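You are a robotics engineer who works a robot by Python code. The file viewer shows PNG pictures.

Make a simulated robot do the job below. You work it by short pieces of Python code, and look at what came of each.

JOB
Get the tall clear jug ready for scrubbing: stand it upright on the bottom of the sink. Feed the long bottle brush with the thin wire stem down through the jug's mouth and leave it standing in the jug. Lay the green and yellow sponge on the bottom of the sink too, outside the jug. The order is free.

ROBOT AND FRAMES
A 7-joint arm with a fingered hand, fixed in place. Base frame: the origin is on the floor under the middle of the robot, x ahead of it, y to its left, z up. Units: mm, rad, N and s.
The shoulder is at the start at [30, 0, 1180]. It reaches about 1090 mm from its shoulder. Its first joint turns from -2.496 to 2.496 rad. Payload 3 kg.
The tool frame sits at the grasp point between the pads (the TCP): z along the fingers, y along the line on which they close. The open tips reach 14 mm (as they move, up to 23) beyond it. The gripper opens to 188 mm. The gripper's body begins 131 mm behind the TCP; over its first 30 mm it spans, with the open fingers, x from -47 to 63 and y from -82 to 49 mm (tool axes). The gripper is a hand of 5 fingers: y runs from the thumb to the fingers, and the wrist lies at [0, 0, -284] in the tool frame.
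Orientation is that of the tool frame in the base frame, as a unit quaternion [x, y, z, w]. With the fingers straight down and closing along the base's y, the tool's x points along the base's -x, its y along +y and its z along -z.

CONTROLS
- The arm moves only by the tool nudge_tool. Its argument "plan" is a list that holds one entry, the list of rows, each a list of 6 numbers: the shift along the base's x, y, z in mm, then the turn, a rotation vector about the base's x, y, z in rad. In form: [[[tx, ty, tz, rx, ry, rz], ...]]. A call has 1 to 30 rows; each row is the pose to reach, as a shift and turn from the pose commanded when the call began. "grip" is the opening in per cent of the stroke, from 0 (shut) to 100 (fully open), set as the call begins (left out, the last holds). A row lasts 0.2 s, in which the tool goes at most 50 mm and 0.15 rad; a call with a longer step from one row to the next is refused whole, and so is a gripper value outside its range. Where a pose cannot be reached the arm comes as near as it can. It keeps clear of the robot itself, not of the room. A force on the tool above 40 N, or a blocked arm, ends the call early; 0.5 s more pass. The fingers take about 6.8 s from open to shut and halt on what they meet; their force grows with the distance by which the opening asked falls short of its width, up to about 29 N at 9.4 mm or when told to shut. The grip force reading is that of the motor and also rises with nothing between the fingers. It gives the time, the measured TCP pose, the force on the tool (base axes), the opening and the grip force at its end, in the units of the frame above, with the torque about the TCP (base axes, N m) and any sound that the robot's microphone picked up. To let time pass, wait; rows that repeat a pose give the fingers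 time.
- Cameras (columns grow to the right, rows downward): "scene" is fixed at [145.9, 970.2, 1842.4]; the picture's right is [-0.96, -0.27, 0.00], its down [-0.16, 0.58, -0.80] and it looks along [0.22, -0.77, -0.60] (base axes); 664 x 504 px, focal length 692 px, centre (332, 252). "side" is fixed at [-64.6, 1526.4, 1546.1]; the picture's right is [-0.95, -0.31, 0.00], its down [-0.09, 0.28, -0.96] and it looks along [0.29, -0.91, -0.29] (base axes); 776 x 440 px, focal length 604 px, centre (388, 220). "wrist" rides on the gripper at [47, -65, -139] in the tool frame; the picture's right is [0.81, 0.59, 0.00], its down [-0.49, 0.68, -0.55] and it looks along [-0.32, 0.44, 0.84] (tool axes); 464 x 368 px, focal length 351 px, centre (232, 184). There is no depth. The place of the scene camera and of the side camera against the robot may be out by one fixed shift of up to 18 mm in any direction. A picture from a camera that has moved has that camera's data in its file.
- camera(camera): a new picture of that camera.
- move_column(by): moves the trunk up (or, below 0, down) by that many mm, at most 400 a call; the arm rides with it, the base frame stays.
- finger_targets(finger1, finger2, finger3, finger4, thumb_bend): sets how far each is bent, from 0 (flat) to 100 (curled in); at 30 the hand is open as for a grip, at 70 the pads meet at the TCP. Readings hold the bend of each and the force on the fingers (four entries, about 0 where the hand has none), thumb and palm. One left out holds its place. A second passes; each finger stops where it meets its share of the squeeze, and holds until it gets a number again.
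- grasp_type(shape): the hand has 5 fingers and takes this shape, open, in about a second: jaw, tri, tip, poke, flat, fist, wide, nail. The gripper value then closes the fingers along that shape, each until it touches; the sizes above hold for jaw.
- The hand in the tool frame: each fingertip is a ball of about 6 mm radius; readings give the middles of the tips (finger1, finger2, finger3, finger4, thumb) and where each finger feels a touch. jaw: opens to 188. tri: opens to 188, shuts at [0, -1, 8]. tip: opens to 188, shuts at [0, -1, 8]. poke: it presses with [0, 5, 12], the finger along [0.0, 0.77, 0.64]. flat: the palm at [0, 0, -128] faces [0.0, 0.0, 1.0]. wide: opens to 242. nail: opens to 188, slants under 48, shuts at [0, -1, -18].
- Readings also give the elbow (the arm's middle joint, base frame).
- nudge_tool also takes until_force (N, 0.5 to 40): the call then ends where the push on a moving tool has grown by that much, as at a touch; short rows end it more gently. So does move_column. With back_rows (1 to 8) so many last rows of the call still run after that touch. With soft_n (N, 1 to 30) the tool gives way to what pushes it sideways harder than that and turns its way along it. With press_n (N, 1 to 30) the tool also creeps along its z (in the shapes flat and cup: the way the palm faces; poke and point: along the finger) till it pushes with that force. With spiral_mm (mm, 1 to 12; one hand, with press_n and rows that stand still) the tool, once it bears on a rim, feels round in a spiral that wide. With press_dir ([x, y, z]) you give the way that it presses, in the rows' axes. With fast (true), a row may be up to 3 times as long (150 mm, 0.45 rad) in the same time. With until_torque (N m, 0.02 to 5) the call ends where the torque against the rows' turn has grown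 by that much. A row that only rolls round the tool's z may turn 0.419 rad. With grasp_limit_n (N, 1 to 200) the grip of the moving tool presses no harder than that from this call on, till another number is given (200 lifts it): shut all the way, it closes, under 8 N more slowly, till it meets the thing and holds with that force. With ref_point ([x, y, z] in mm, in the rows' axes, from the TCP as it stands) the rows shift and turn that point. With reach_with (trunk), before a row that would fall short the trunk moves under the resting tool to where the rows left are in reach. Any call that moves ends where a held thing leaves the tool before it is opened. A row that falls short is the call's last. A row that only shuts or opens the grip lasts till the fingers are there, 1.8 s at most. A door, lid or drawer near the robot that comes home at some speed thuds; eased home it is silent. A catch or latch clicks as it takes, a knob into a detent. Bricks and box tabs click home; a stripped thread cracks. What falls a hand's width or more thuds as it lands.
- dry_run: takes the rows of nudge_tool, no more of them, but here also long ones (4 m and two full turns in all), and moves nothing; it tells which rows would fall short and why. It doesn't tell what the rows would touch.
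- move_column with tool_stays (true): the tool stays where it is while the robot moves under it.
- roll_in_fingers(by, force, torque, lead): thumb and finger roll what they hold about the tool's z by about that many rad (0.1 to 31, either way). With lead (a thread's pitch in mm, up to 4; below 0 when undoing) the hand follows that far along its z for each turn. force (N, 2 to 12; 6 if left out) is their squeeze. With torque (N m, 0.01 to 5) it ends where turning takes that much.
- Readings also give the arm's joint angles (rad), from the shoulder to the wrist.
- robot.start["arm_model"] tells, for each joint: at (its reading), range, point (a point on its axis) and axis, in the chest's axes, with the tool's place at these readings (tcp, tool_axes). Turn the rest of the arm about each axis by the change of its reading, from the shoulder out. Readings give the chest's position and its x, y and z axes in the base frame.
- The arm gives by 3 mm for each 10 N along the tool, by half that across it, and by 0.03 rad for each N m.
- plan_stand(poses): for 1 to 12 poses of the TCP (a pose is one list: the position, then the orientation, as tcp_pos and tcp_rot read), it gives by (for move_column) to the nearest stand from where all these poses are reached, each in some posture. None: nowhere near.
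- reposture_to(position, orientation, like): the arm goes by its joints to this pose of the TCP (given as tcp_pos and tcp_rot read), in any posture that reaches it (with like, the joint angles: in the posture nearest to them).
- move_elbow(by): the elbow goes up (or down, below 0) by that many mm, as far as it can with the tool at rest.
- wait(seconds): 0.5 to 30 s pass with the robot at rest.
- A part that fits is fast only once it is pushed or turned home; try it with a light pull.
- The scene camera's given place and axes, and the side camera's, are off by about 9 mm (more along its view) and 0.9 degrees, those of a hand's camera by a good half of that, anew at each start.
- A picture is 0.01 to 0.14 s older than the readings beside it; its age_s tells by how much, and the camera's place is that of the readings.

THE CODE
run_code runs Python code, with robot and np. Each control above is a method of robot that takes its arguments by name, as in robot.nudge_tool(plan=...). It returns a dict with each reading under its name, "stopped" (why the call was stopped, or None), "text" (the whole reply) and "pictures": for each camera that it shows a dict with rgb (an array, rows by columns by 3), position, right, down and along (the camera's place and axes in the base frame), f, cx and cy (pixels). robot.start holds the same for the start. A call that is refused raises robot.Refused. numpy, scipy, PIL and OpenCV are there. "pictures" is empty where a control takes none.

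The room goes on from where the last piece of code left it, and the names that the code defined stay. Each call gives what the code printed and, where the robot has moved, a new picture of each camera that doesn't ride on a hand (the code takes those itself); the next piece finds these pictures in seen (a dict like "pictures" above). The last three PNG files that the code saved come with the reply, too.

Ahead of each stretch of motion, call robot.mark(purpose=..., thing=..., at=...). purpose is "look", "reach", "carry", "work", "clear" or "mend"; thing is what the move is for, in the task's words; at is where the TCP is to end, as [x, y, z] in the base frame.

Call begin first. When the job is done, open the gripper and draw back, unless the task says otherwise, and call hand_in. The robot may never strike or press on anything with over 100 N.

Request:
begin()

```text
The code runs in /workdir/runs/start0.
clock: 0.0
tcp_pos: [460.3, 91.2, 1142.6]
tcp_rot: [0.0, 1.0, 0.0, -0.001]
ft_force: [0.1, 0.2, -0.1]
ft_torque: [0.03, -0.03, 0.01]
gripper_width: 187.9
gripper_force: 0.1
shape: jaw
bend: [30.0, 30.0, 30.0, 30.0, 30.0]
finger forces: [0.0, 0.0, 0.0, 0.1, 0.0, 0.0]
fingertips: [[95.1, -31.2, 8.0], [58.8, 80.9, 7.5], [-58.5, 81.2, 8.0], [-95.6, -31.4, 7.5], [0.0, -99.4, 7.6]]
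joint angles: [-0.253, 0.162, 0.049, 0.401, -0.098, 0.349, -1.314]
elbow: [305.0, 49.1, 1591.5]
trunk travel left (down, up): [-288.0, 202.0]
chest position: [-0.5, 0.6, 1264.7]
chest axes: [[1.0, 0.0004, 0.0], [-0.0004, 1.0, 0.0], [0.0, 0.0, 1.0]]
at 0 s; pictures: scene, side
```

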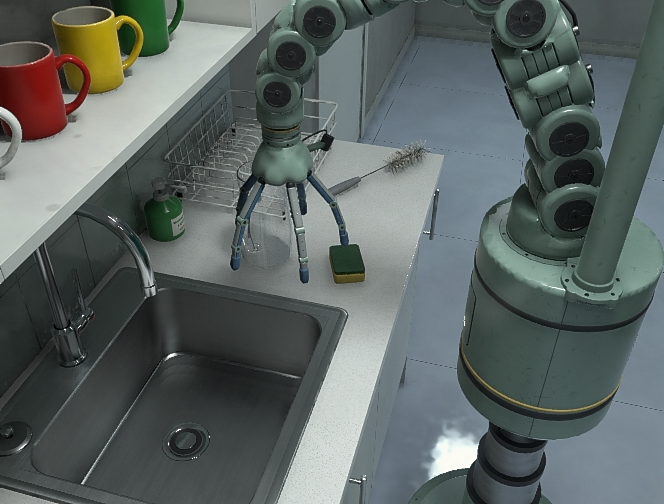

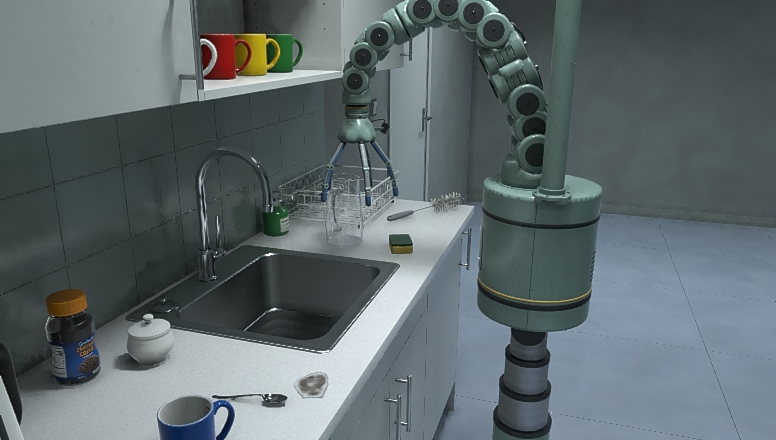

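```python
from PIL import Image
import cv2, json
print(robot.start.keys())
print(robot.start['arm_model'])
P={}
for c in ['scene','side','wrist']:
    r=robot.camera(camera=c)
    p=r['pictures'][c]; P[c]=p
    print({k:v for k,v in p.items() if k!='rgb'})
    Image.fromarray(p['rgb']).save(f'{c}0.png')
def crop(p,box,s,name):
    im=Image.fromarray(p['rgb'] if isinstance(p,dict) else p).crop(box)
    im=im.resize((im.width*s,im.height*s),Image.BICUBIC); im.save(name)
crop(P['scene'],(200,120,460,300),5,'a.png')
crop(P['side'],(280,150,490,280),6,'b.png')
crop(P['wrist'],(0,0,464,368),2,'c.png')
```

```text
dict_keys(['stopped', 'text', 'clock', 'tcp_pos', 'tcp_rot', 'ft_force', 'ft_torque', 'gripper_width', 'gripper_force', 'shape', 'bend', 'finger forces', 'fingertips', 'joint angles', 'elbow', 'trunk travel left (down, up)', 'chest position', 'chest axes', 'pictures', 'arm_model'])
{'at': [-0.25325, 0.16284, 0.04817, 0.40177, -0.09826, 0.34889, -1.31388], 'range': [[-2.46091, 2.46091], [-0.41888, 0.64577], [-0.62832, 0.62832], [-0.29671, 0.64577], [-2.86234, 2.86234], [-0.68068, 0.68068], [-3.00197, 3.00197]], 'point': [[30.0, 0.0, -85.0], [58.3, 7.3, 117.2], [114.0, 18.7, 224.2], [305.8, 50.5, 324.4], [356.5, 63.8, 294.1], [461.4, 91.4, 162.4], [461.4, 91.4, 102.4]], 'axis': [[0.0, 0.0, -1.0], [-0.7514, 2.9044, 0.0], [1.7099, 0.4424, -0.9384], [-0.8226, 3.8997, 0.3396], [0.8372, 0.2202, -0.5007], [-0.7632, 2.9013, -0.0003], [-0.0001, -0.0001, -1.0]], 'slides': [False, False, False, False, False, False, False], 'tcp': [461.4, 91.3, -121.4], 'tool_axes': [[-1.0, -0.0003, 0.0001], [-0.0003, 1.0, -0.0001], [-0.0001, -0.0001, -1.0]]}
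{'position': array([ 145.9,  970.2, 1842.4]), 'right': array([-0.9624, -0.2715,  0.    ]), 'down': array([-0.1637,  0.5802, -0.7978]), 'along': array([ 0.2166, -0.7679, -0.6029]), 'f': 692.4, 'cx': 332.0, 'cy': 252.0, 'age_s': 0.026}
{'position': array([ -64.6, 1526.4, 1546.1]), 'right': array([-0.9516, -0.3072,  0.    ]), 'down': array([-0.089 ,  0.2756, -0.9571]), 'along': array([ 0.2941, -0.9108, -0.2896]), 'f': 604.4, 'cx': 388.0, 'cy': 220.0, 'age_s': 0.028}
{'position': array([ 414.1,   26.7, 1282.7]), 'right': array([-8.092e-01,  5.875e-01,  7.000e-04]), 'down': array([0.4926, 0.6779, 0.5457]), 'along': array([ 0.3201,  0.4419, -0.838 ]), 'f': 351.1, 'cx': 232.0, 'cy': 184.0, 'age_s': 0.043}
at 0 s; pictures: a.png, b.png, c.png
```

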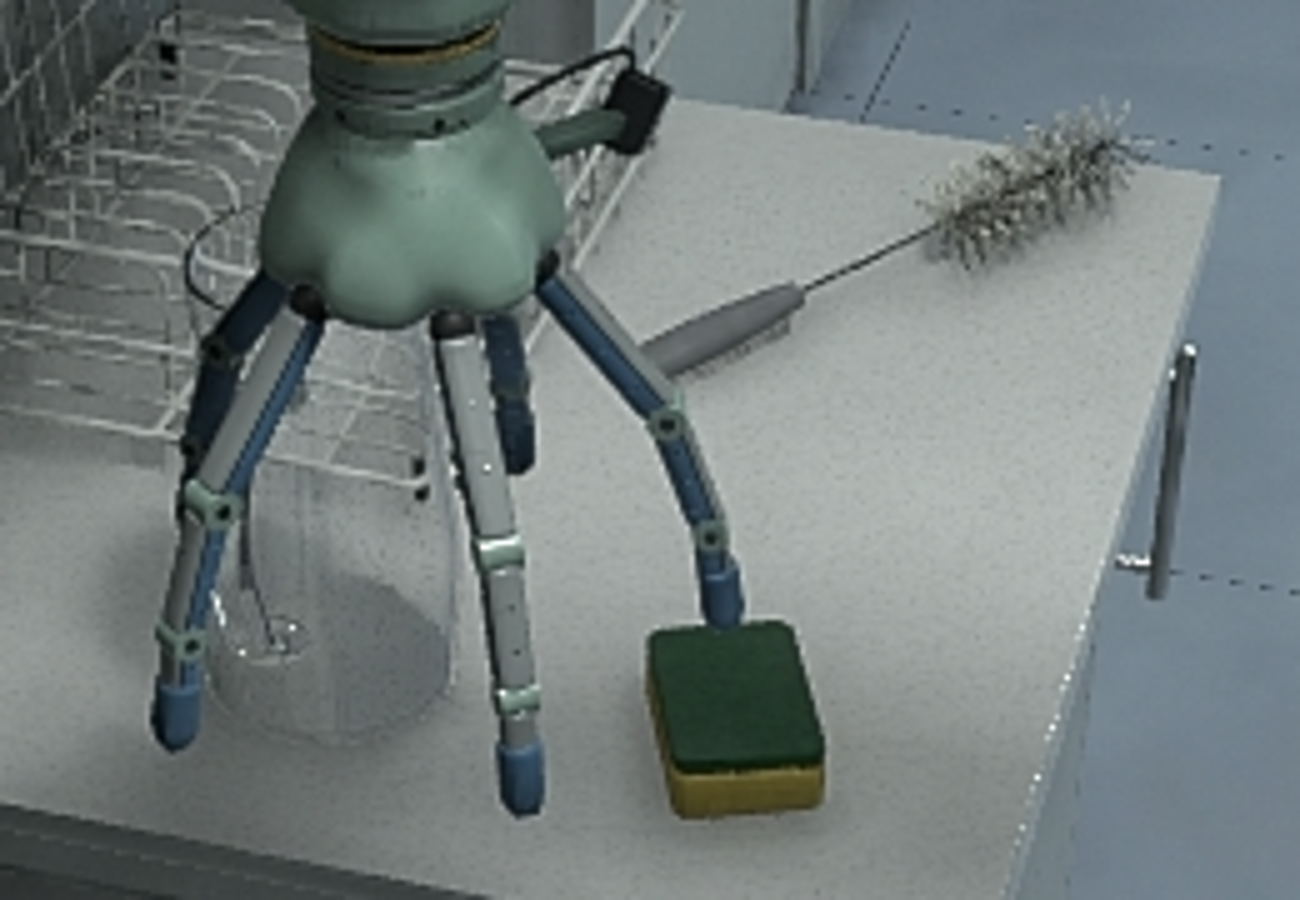

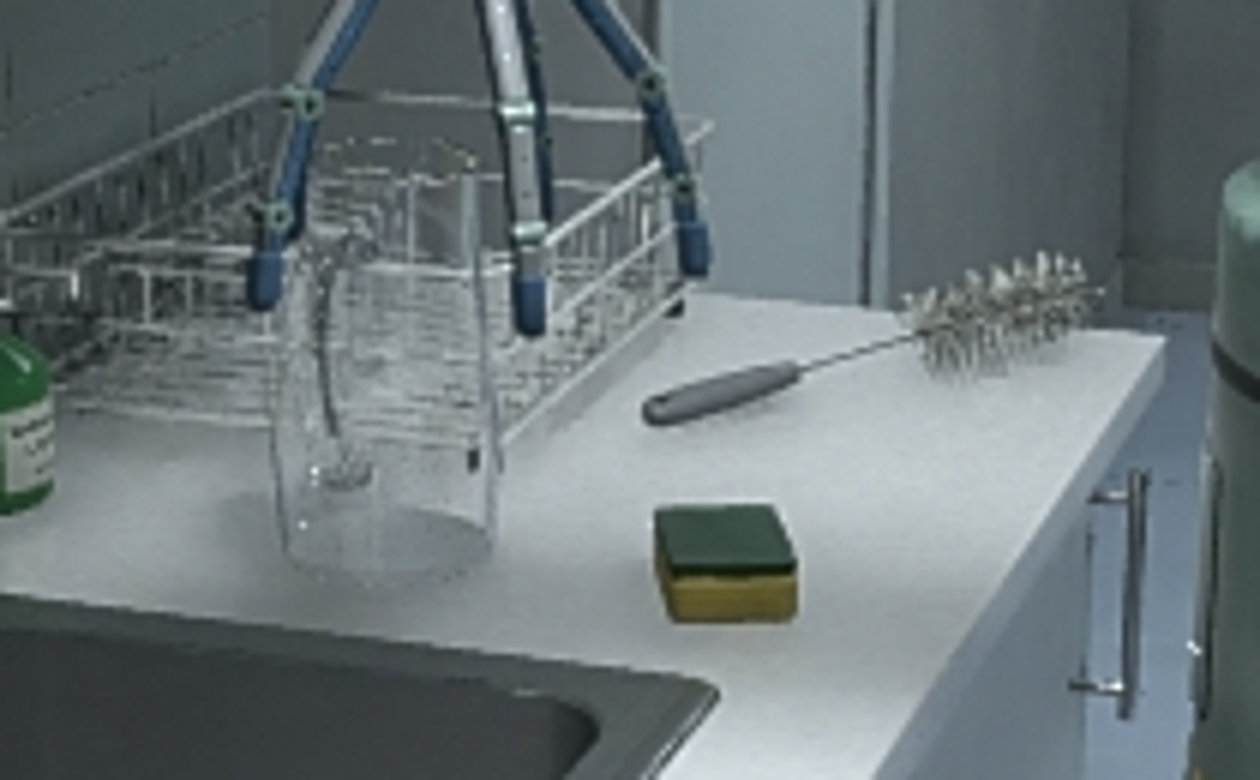

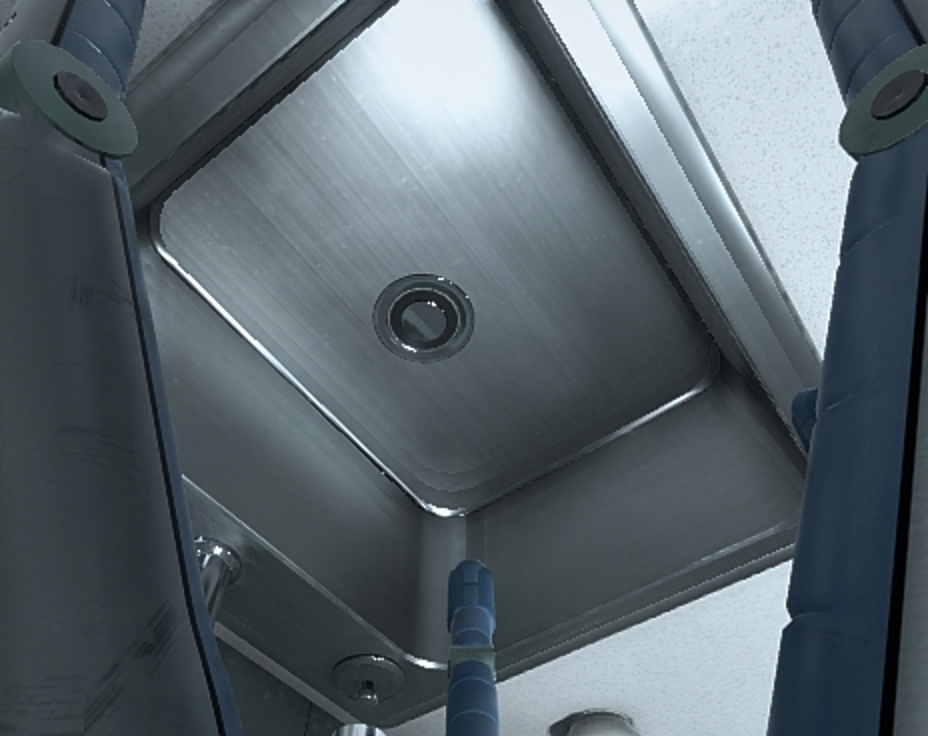

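```python
from scipy.spatial.transform import Rotation as R
from PIL import ImageDraw
def ray(p,u,v):
    d=np.array(p['along'])+np.array(p['right'])*(u-p['cx'])/p['f']+np.array(p['down'])*(v-p['cy'])/p['f']
    return np.array(p['position'],float),d/np.linalg.norm(d)
def proj(p,X):
    d=np.array(X,float)-p['position']
    z=d@p['along']
    return np.stack([p['cx']+p['f']*(d@p['right'])/z,p['cy']+p['f']*(d@p['down'])/z],-1)
def onz(p,u,v,z):
    o,d=ray(p,u,v); return o+d*(z-o[2])/d[2]
def tri(*obs):
    A=np.zeros((3,3));b=np.zeros(3)
    for p,u,v in obs:
        o,d=ray(p,u,v);M=np.eye(3)-np.outer(d,d);A+=M;b+=M@o
    X=np.linalg.solve(A,b)
    return X.round(1),[ (proj(p,X)-[u,v]).round(1) for p,u,v in obs]
def tips(r):
    return np.array(r['tcp_pos'])+R.from_quat(r['tcp_rot']).apply(np.array(r['fingertips']))
np.set_printoptions(suppress=True,precision=3,linewidth=160)
T=tips(robot.start)
print(T)
for c in P: print(c,proj(P[c],T).round(1))
def avg(c,n=12):
    acc=None
    for i in range(n):
        p=robot.camera(camera=c)['pictures'][c]
        acc=p['rgb'].astype(float) if acc is None else acc+p['rgb']
    p=dict(p);p['rgb']=(acc/n).round().astype(np.uint8);return p
def cropg(p,box,s,name,pts=None,lines=None,grid=10,gain=1.0):
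    a=p['rgb'][box[1]:box[3],box[0]:box[2]].astype(float)
    if gain=='auto':
        lo,hi=np.percentile(a,1),np.percentile(a,99.5); a=(a-lo)/(hi-lo)*255
    else: a=a*gain
    im=Image.fromarray(np.clip(a,0,255).astype(np.uint8))
    im=im.resize((im.width*s,im.height*s),Image.BICUBIC)
    d=ImageDraw.Draw(im)
    f=lambda u,v:((u-box[0])*s,(v-box[1])*s)
    if grid:
        for u in range((box[0]//grid+1)*grid,box[2],grid):
            x=f(u,0)[0]; d.line([(x,0),(x,8)],fill=(255,255,0)); d.text((x+2,8),str(u),fill=(255,255,0))
        for v in range((box[1]//grid+1)*grid,box[3],grid):
            y=f(0,v)[1]; d.line([(0,y),(8,y)],fill=(255,255,0)); d.text((10,y-4),str(v),fill=(255,255,0))
    if pts is not None:
        for u,v in proj(p,np.array(pts)):
            x,y=f(u,v); d.ellipse([x-2,y-2,x+2,y+2],fill=(255,0,0))
    if lines is not None:
        for L in lines:
            d.line([f(u,v) for u,v in proj(p,np.array(L))],fill=(255,0,255),width=1)
    im.save(name)
r=robot.camera(camera='scene');print(r['text'], r.get('clock'))
cropg(P['scene'],(220,150,380,300),8,'a.png',pts=T)
cropg(P['side'],(310,150,430,265),10,'b.png',pts=T)
```

```text
[[ 365.184   60.    1134.79 ]
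 [ 401.485  172.1   1135.218]
 [ 518.784  172.4   1134.483]
 [ 555.885   59.8   1134.909]
 [ 460.285   -8.2   1135.   ]]
scene [[353.3 252.3]
 [313.5 289.5]
 [244.1 277.3]
 [248.  234.4]
 [311.5 221.6]]
side [[403.9 201.4]
 [376.8 211.3]
 [332.8 207.7]
 [336.4 195.7]
 [377.9 192.4]]
wrist [[400.5 -50.7]
 [414.5 206.7]
 [233.2 293.8]
 [ 49.8 206.2]
 [ 66.7 -48.4]]
taken None
at 0 s; pictures: a.png, b.png
```

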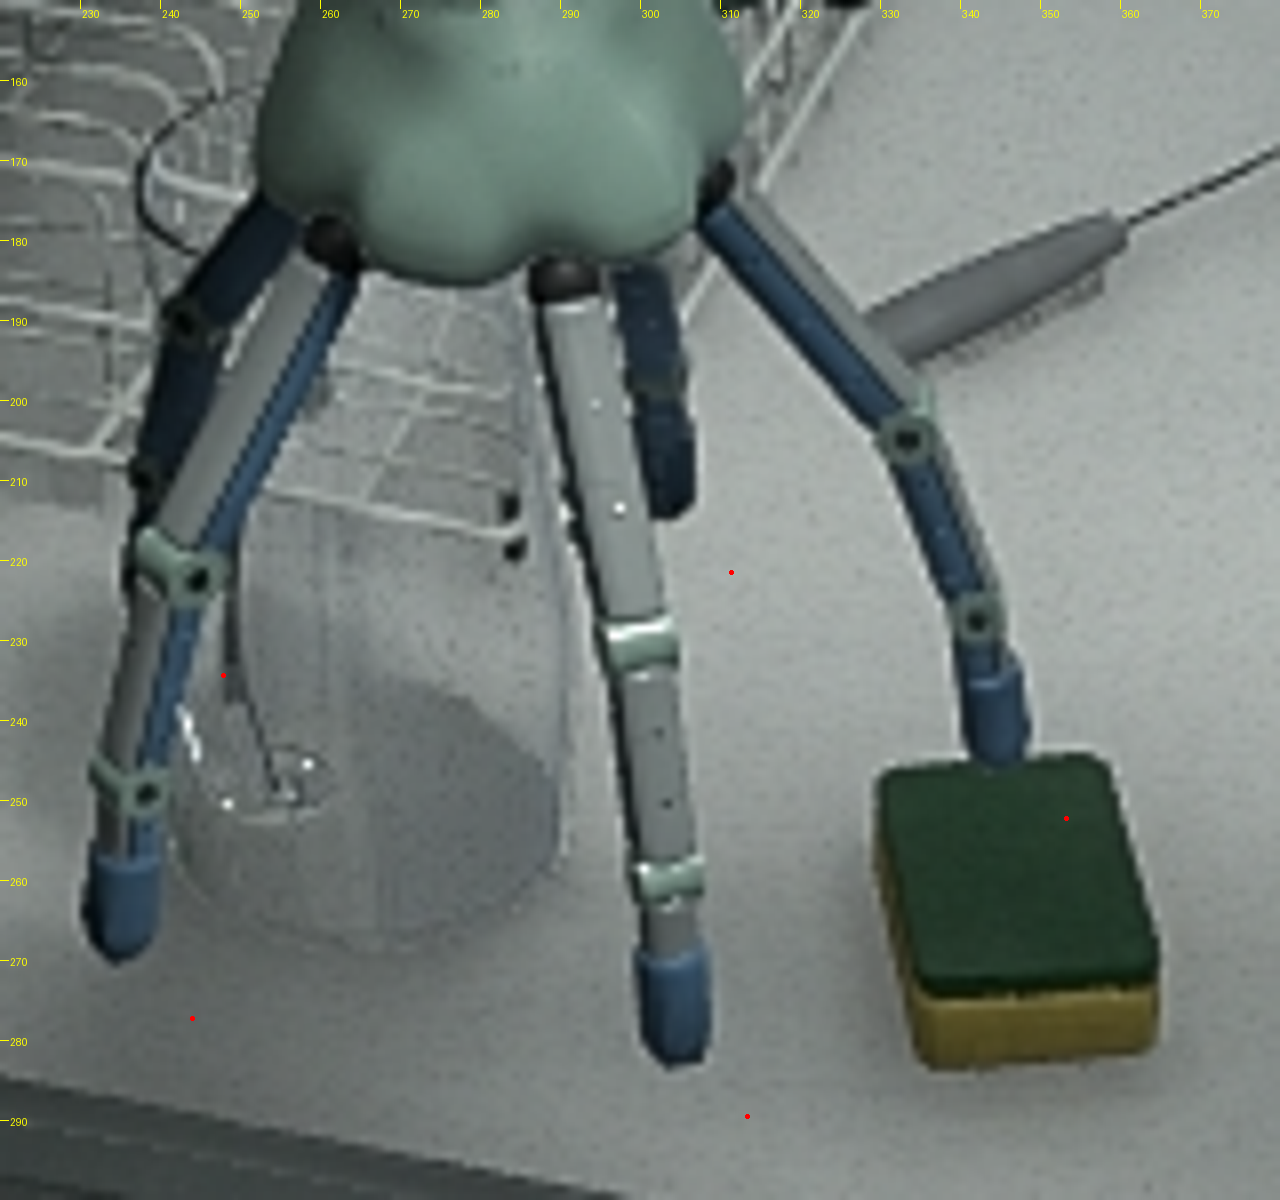

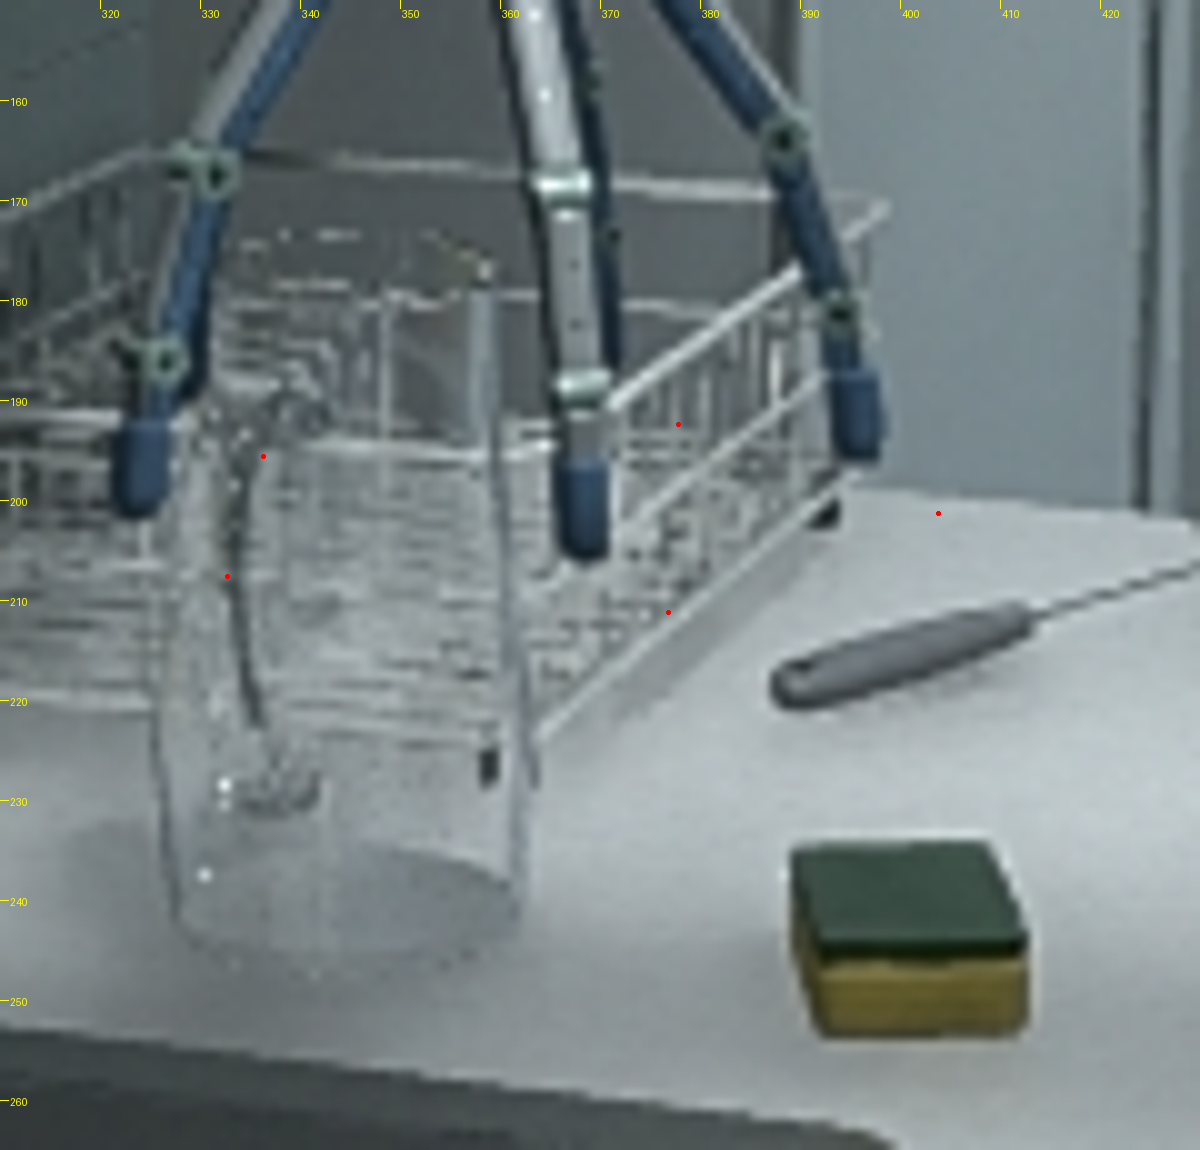

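```python
A0={c:avg(c,8) for c in ['scene','side','wrist']}
cropg(A0['scene'],(0,200,380,504),4,'a.png',grid=20,gain=1.4)
cropg(A0['side'],(110,130,420,370),5,'b.png',grid=20,gain=1.3)
cropg(A0['wrist'],(0,0,464,368),3,'c.png',grid=20,pts=T)
```

```text
at 0 s; pictures: a.png, b.png, c.png
```

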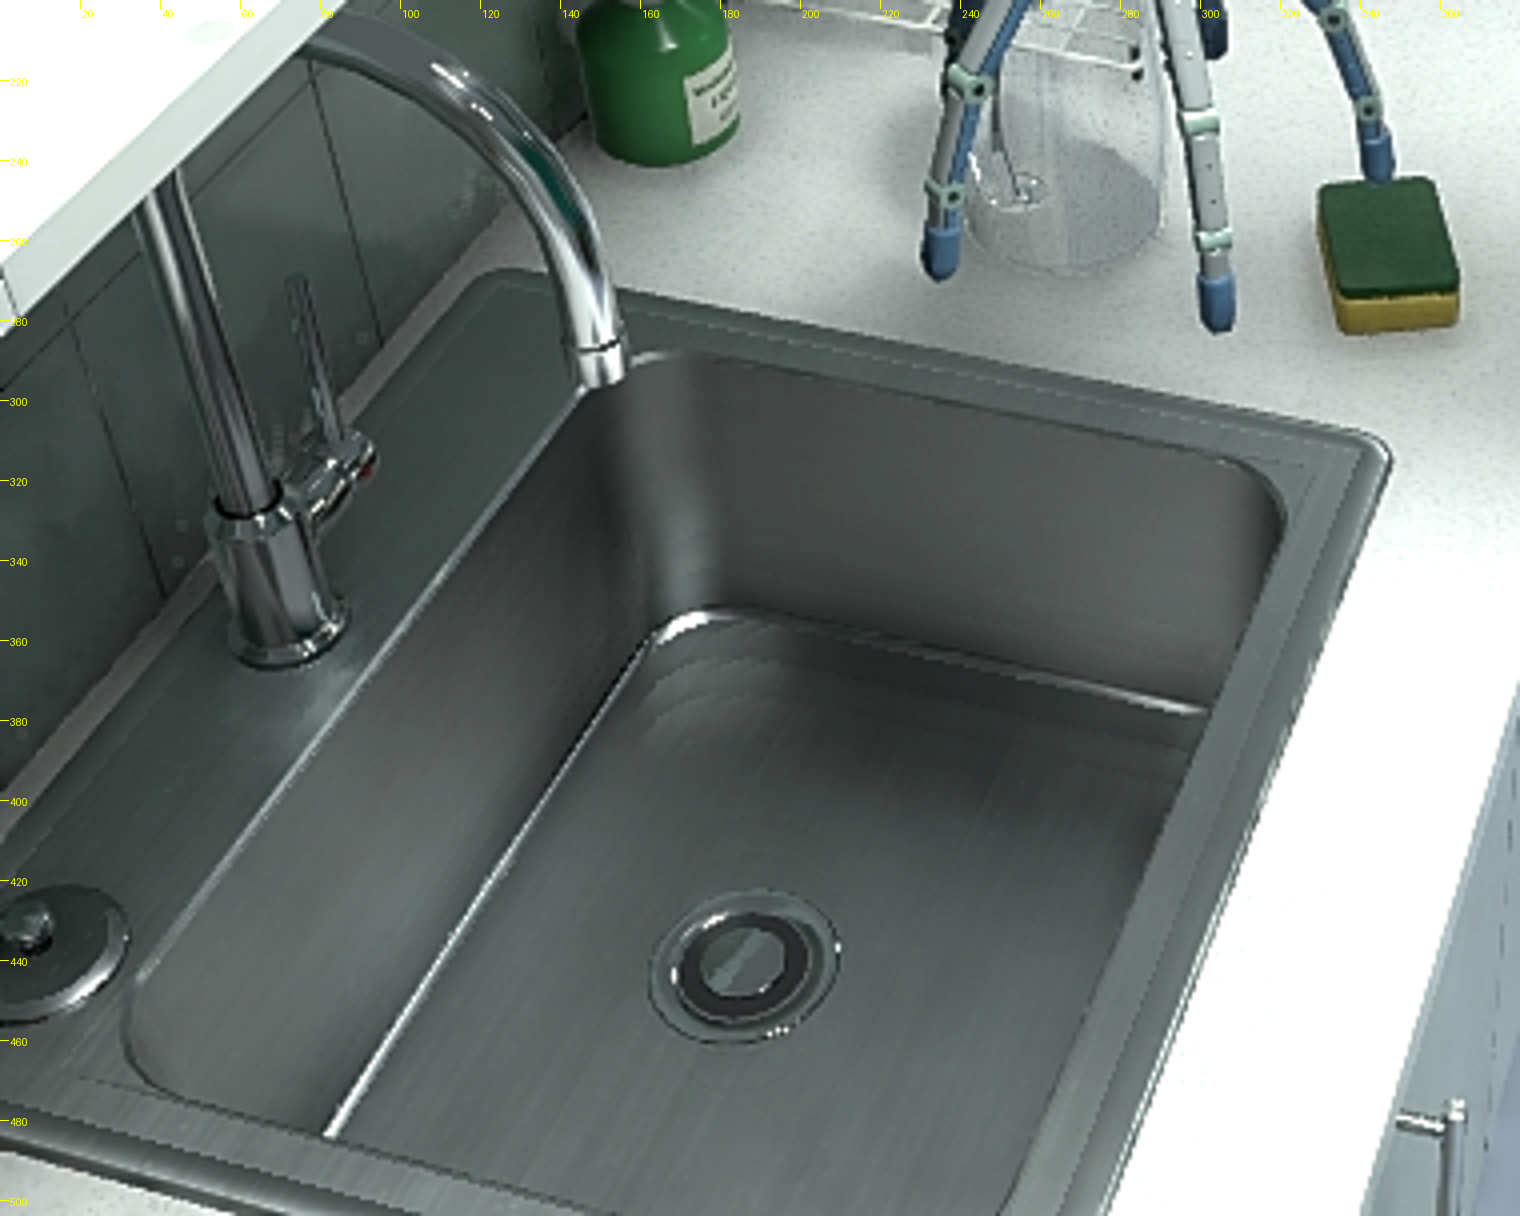

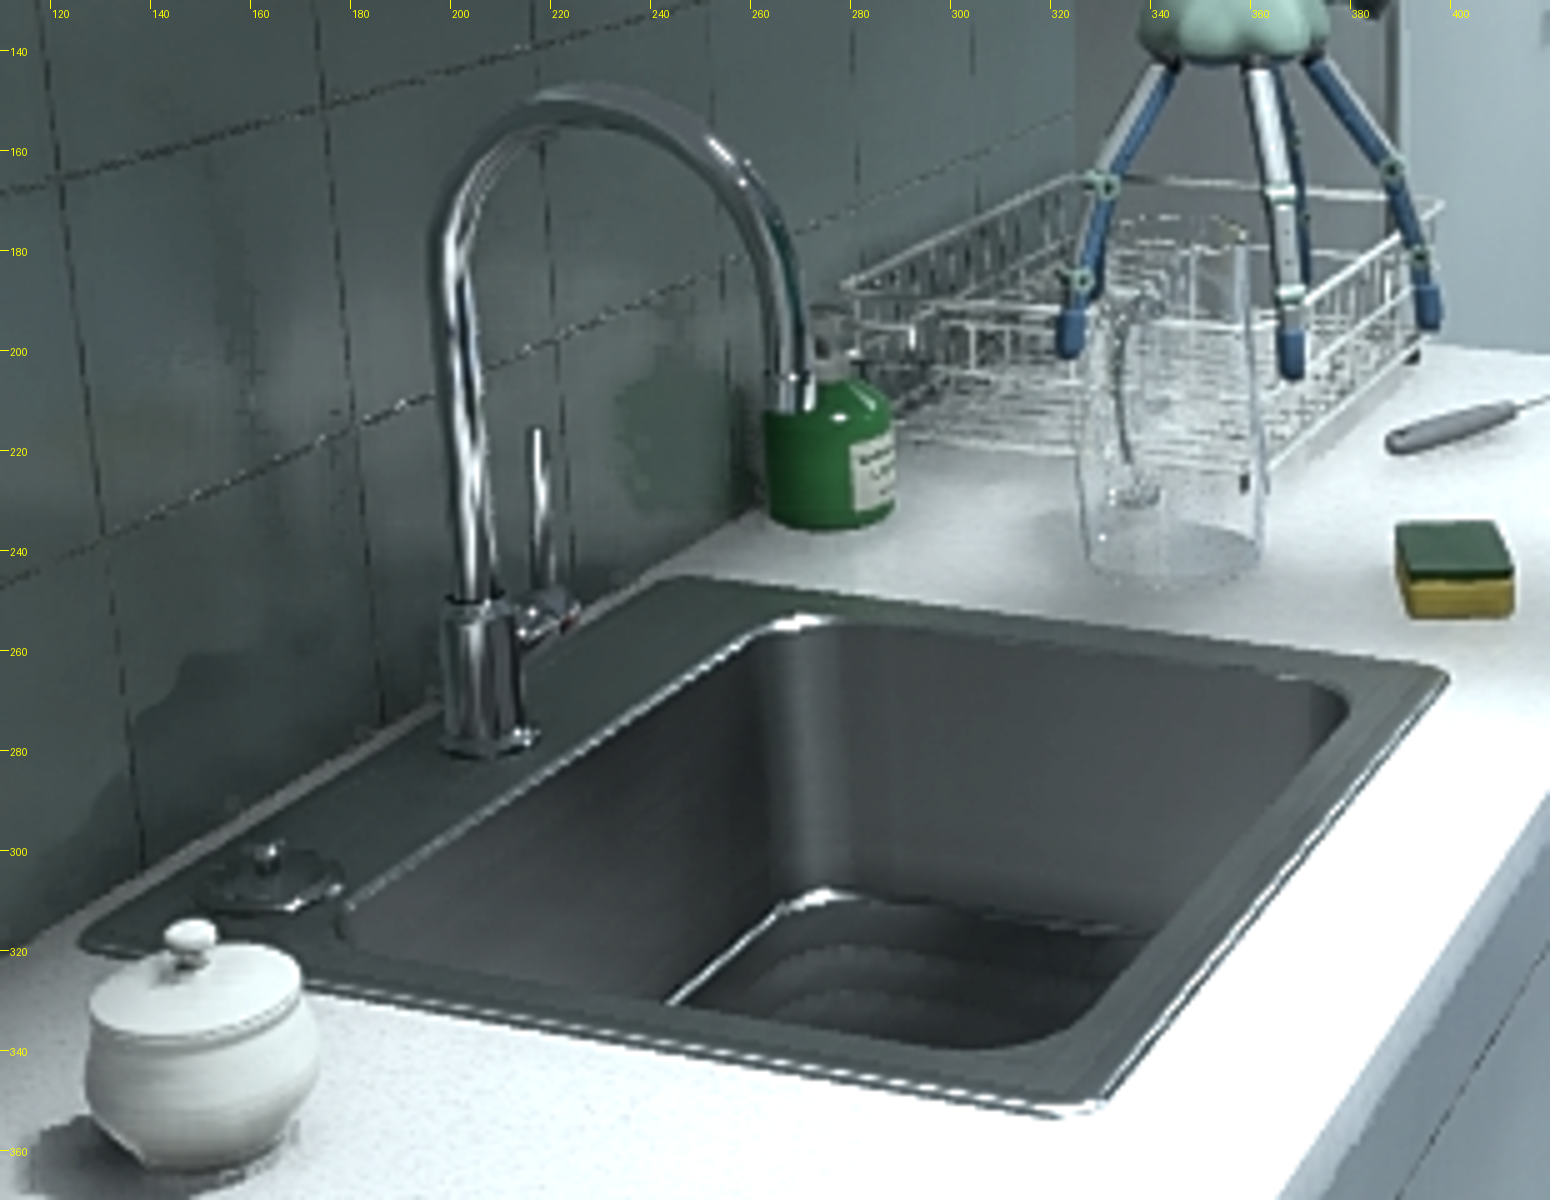

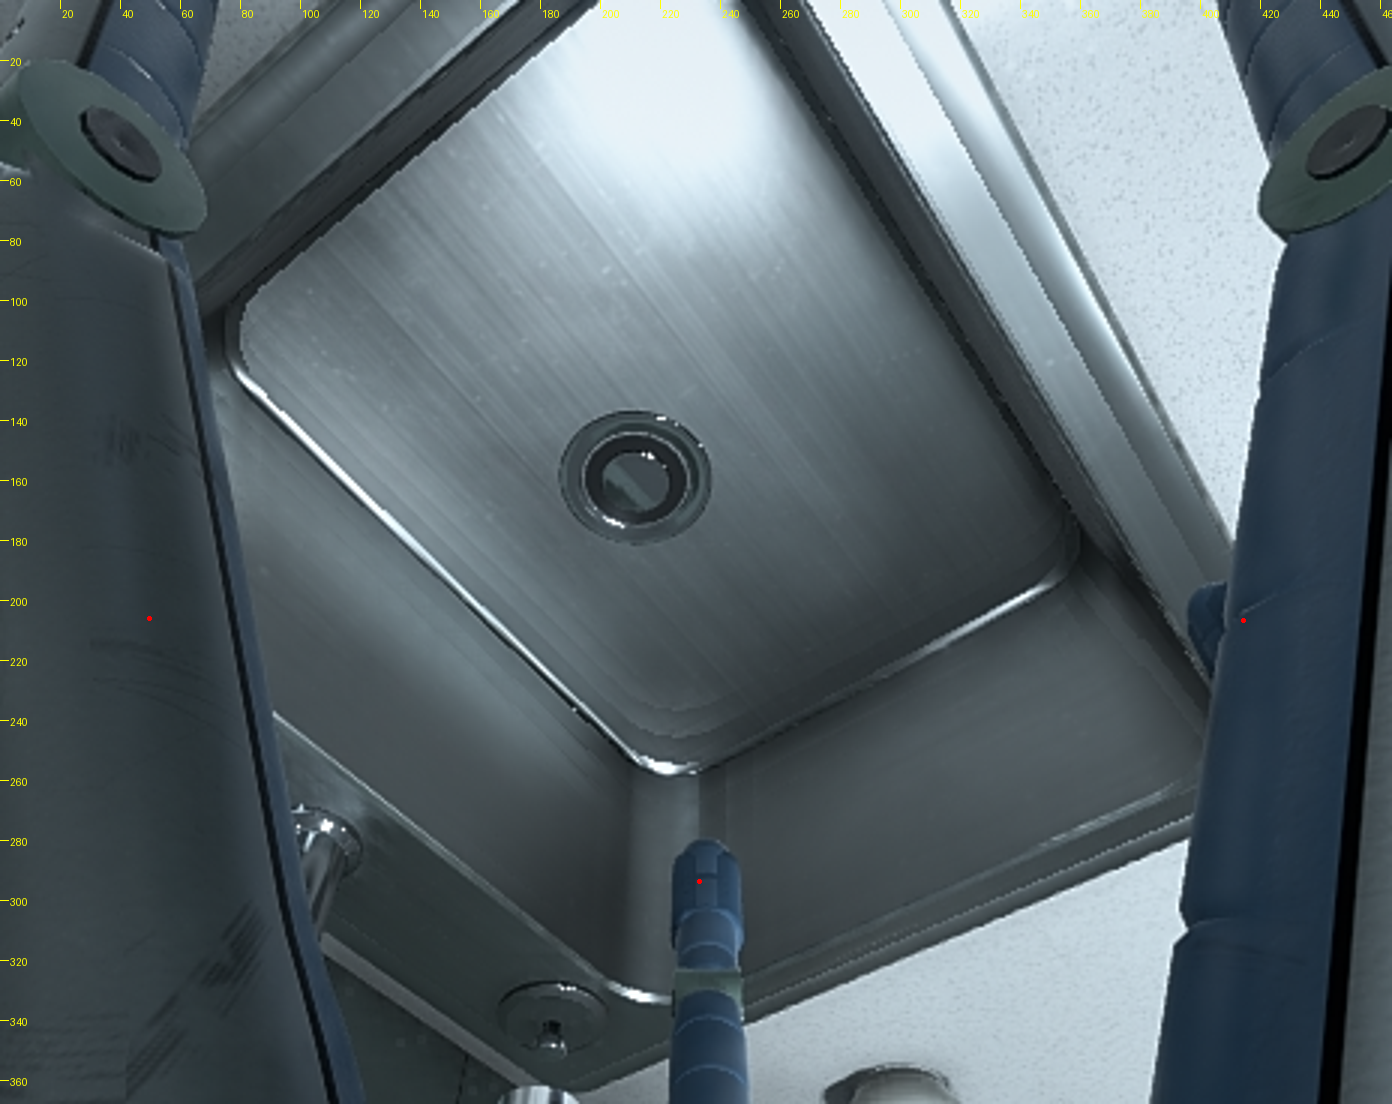

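```python
cropg(A0['scene'],(310,120,460,250),9,'a.png',grid=10)
cropg(A0['side'],(370,180,490,280),11,'b.png',grid=10)
cropg(A0['scene'],(200,0,660,250),3,'c1.png',grid=20)
cropg(A0['side'],(300,0,645,200),4,'c2.png',grid=20)
a=Image.open('c1.png');b=Image.open('c2.png');c=Image.new('RGB',(1380,a.height+b.height));c.paste(a,(0,0));c.paste(b,(0,a.height));
import os;os.remove('c1.png');os.remove('c2.png');c.save('c.png')
```

```text
at 0 s; pictures: a.png, b.png, c.png
```

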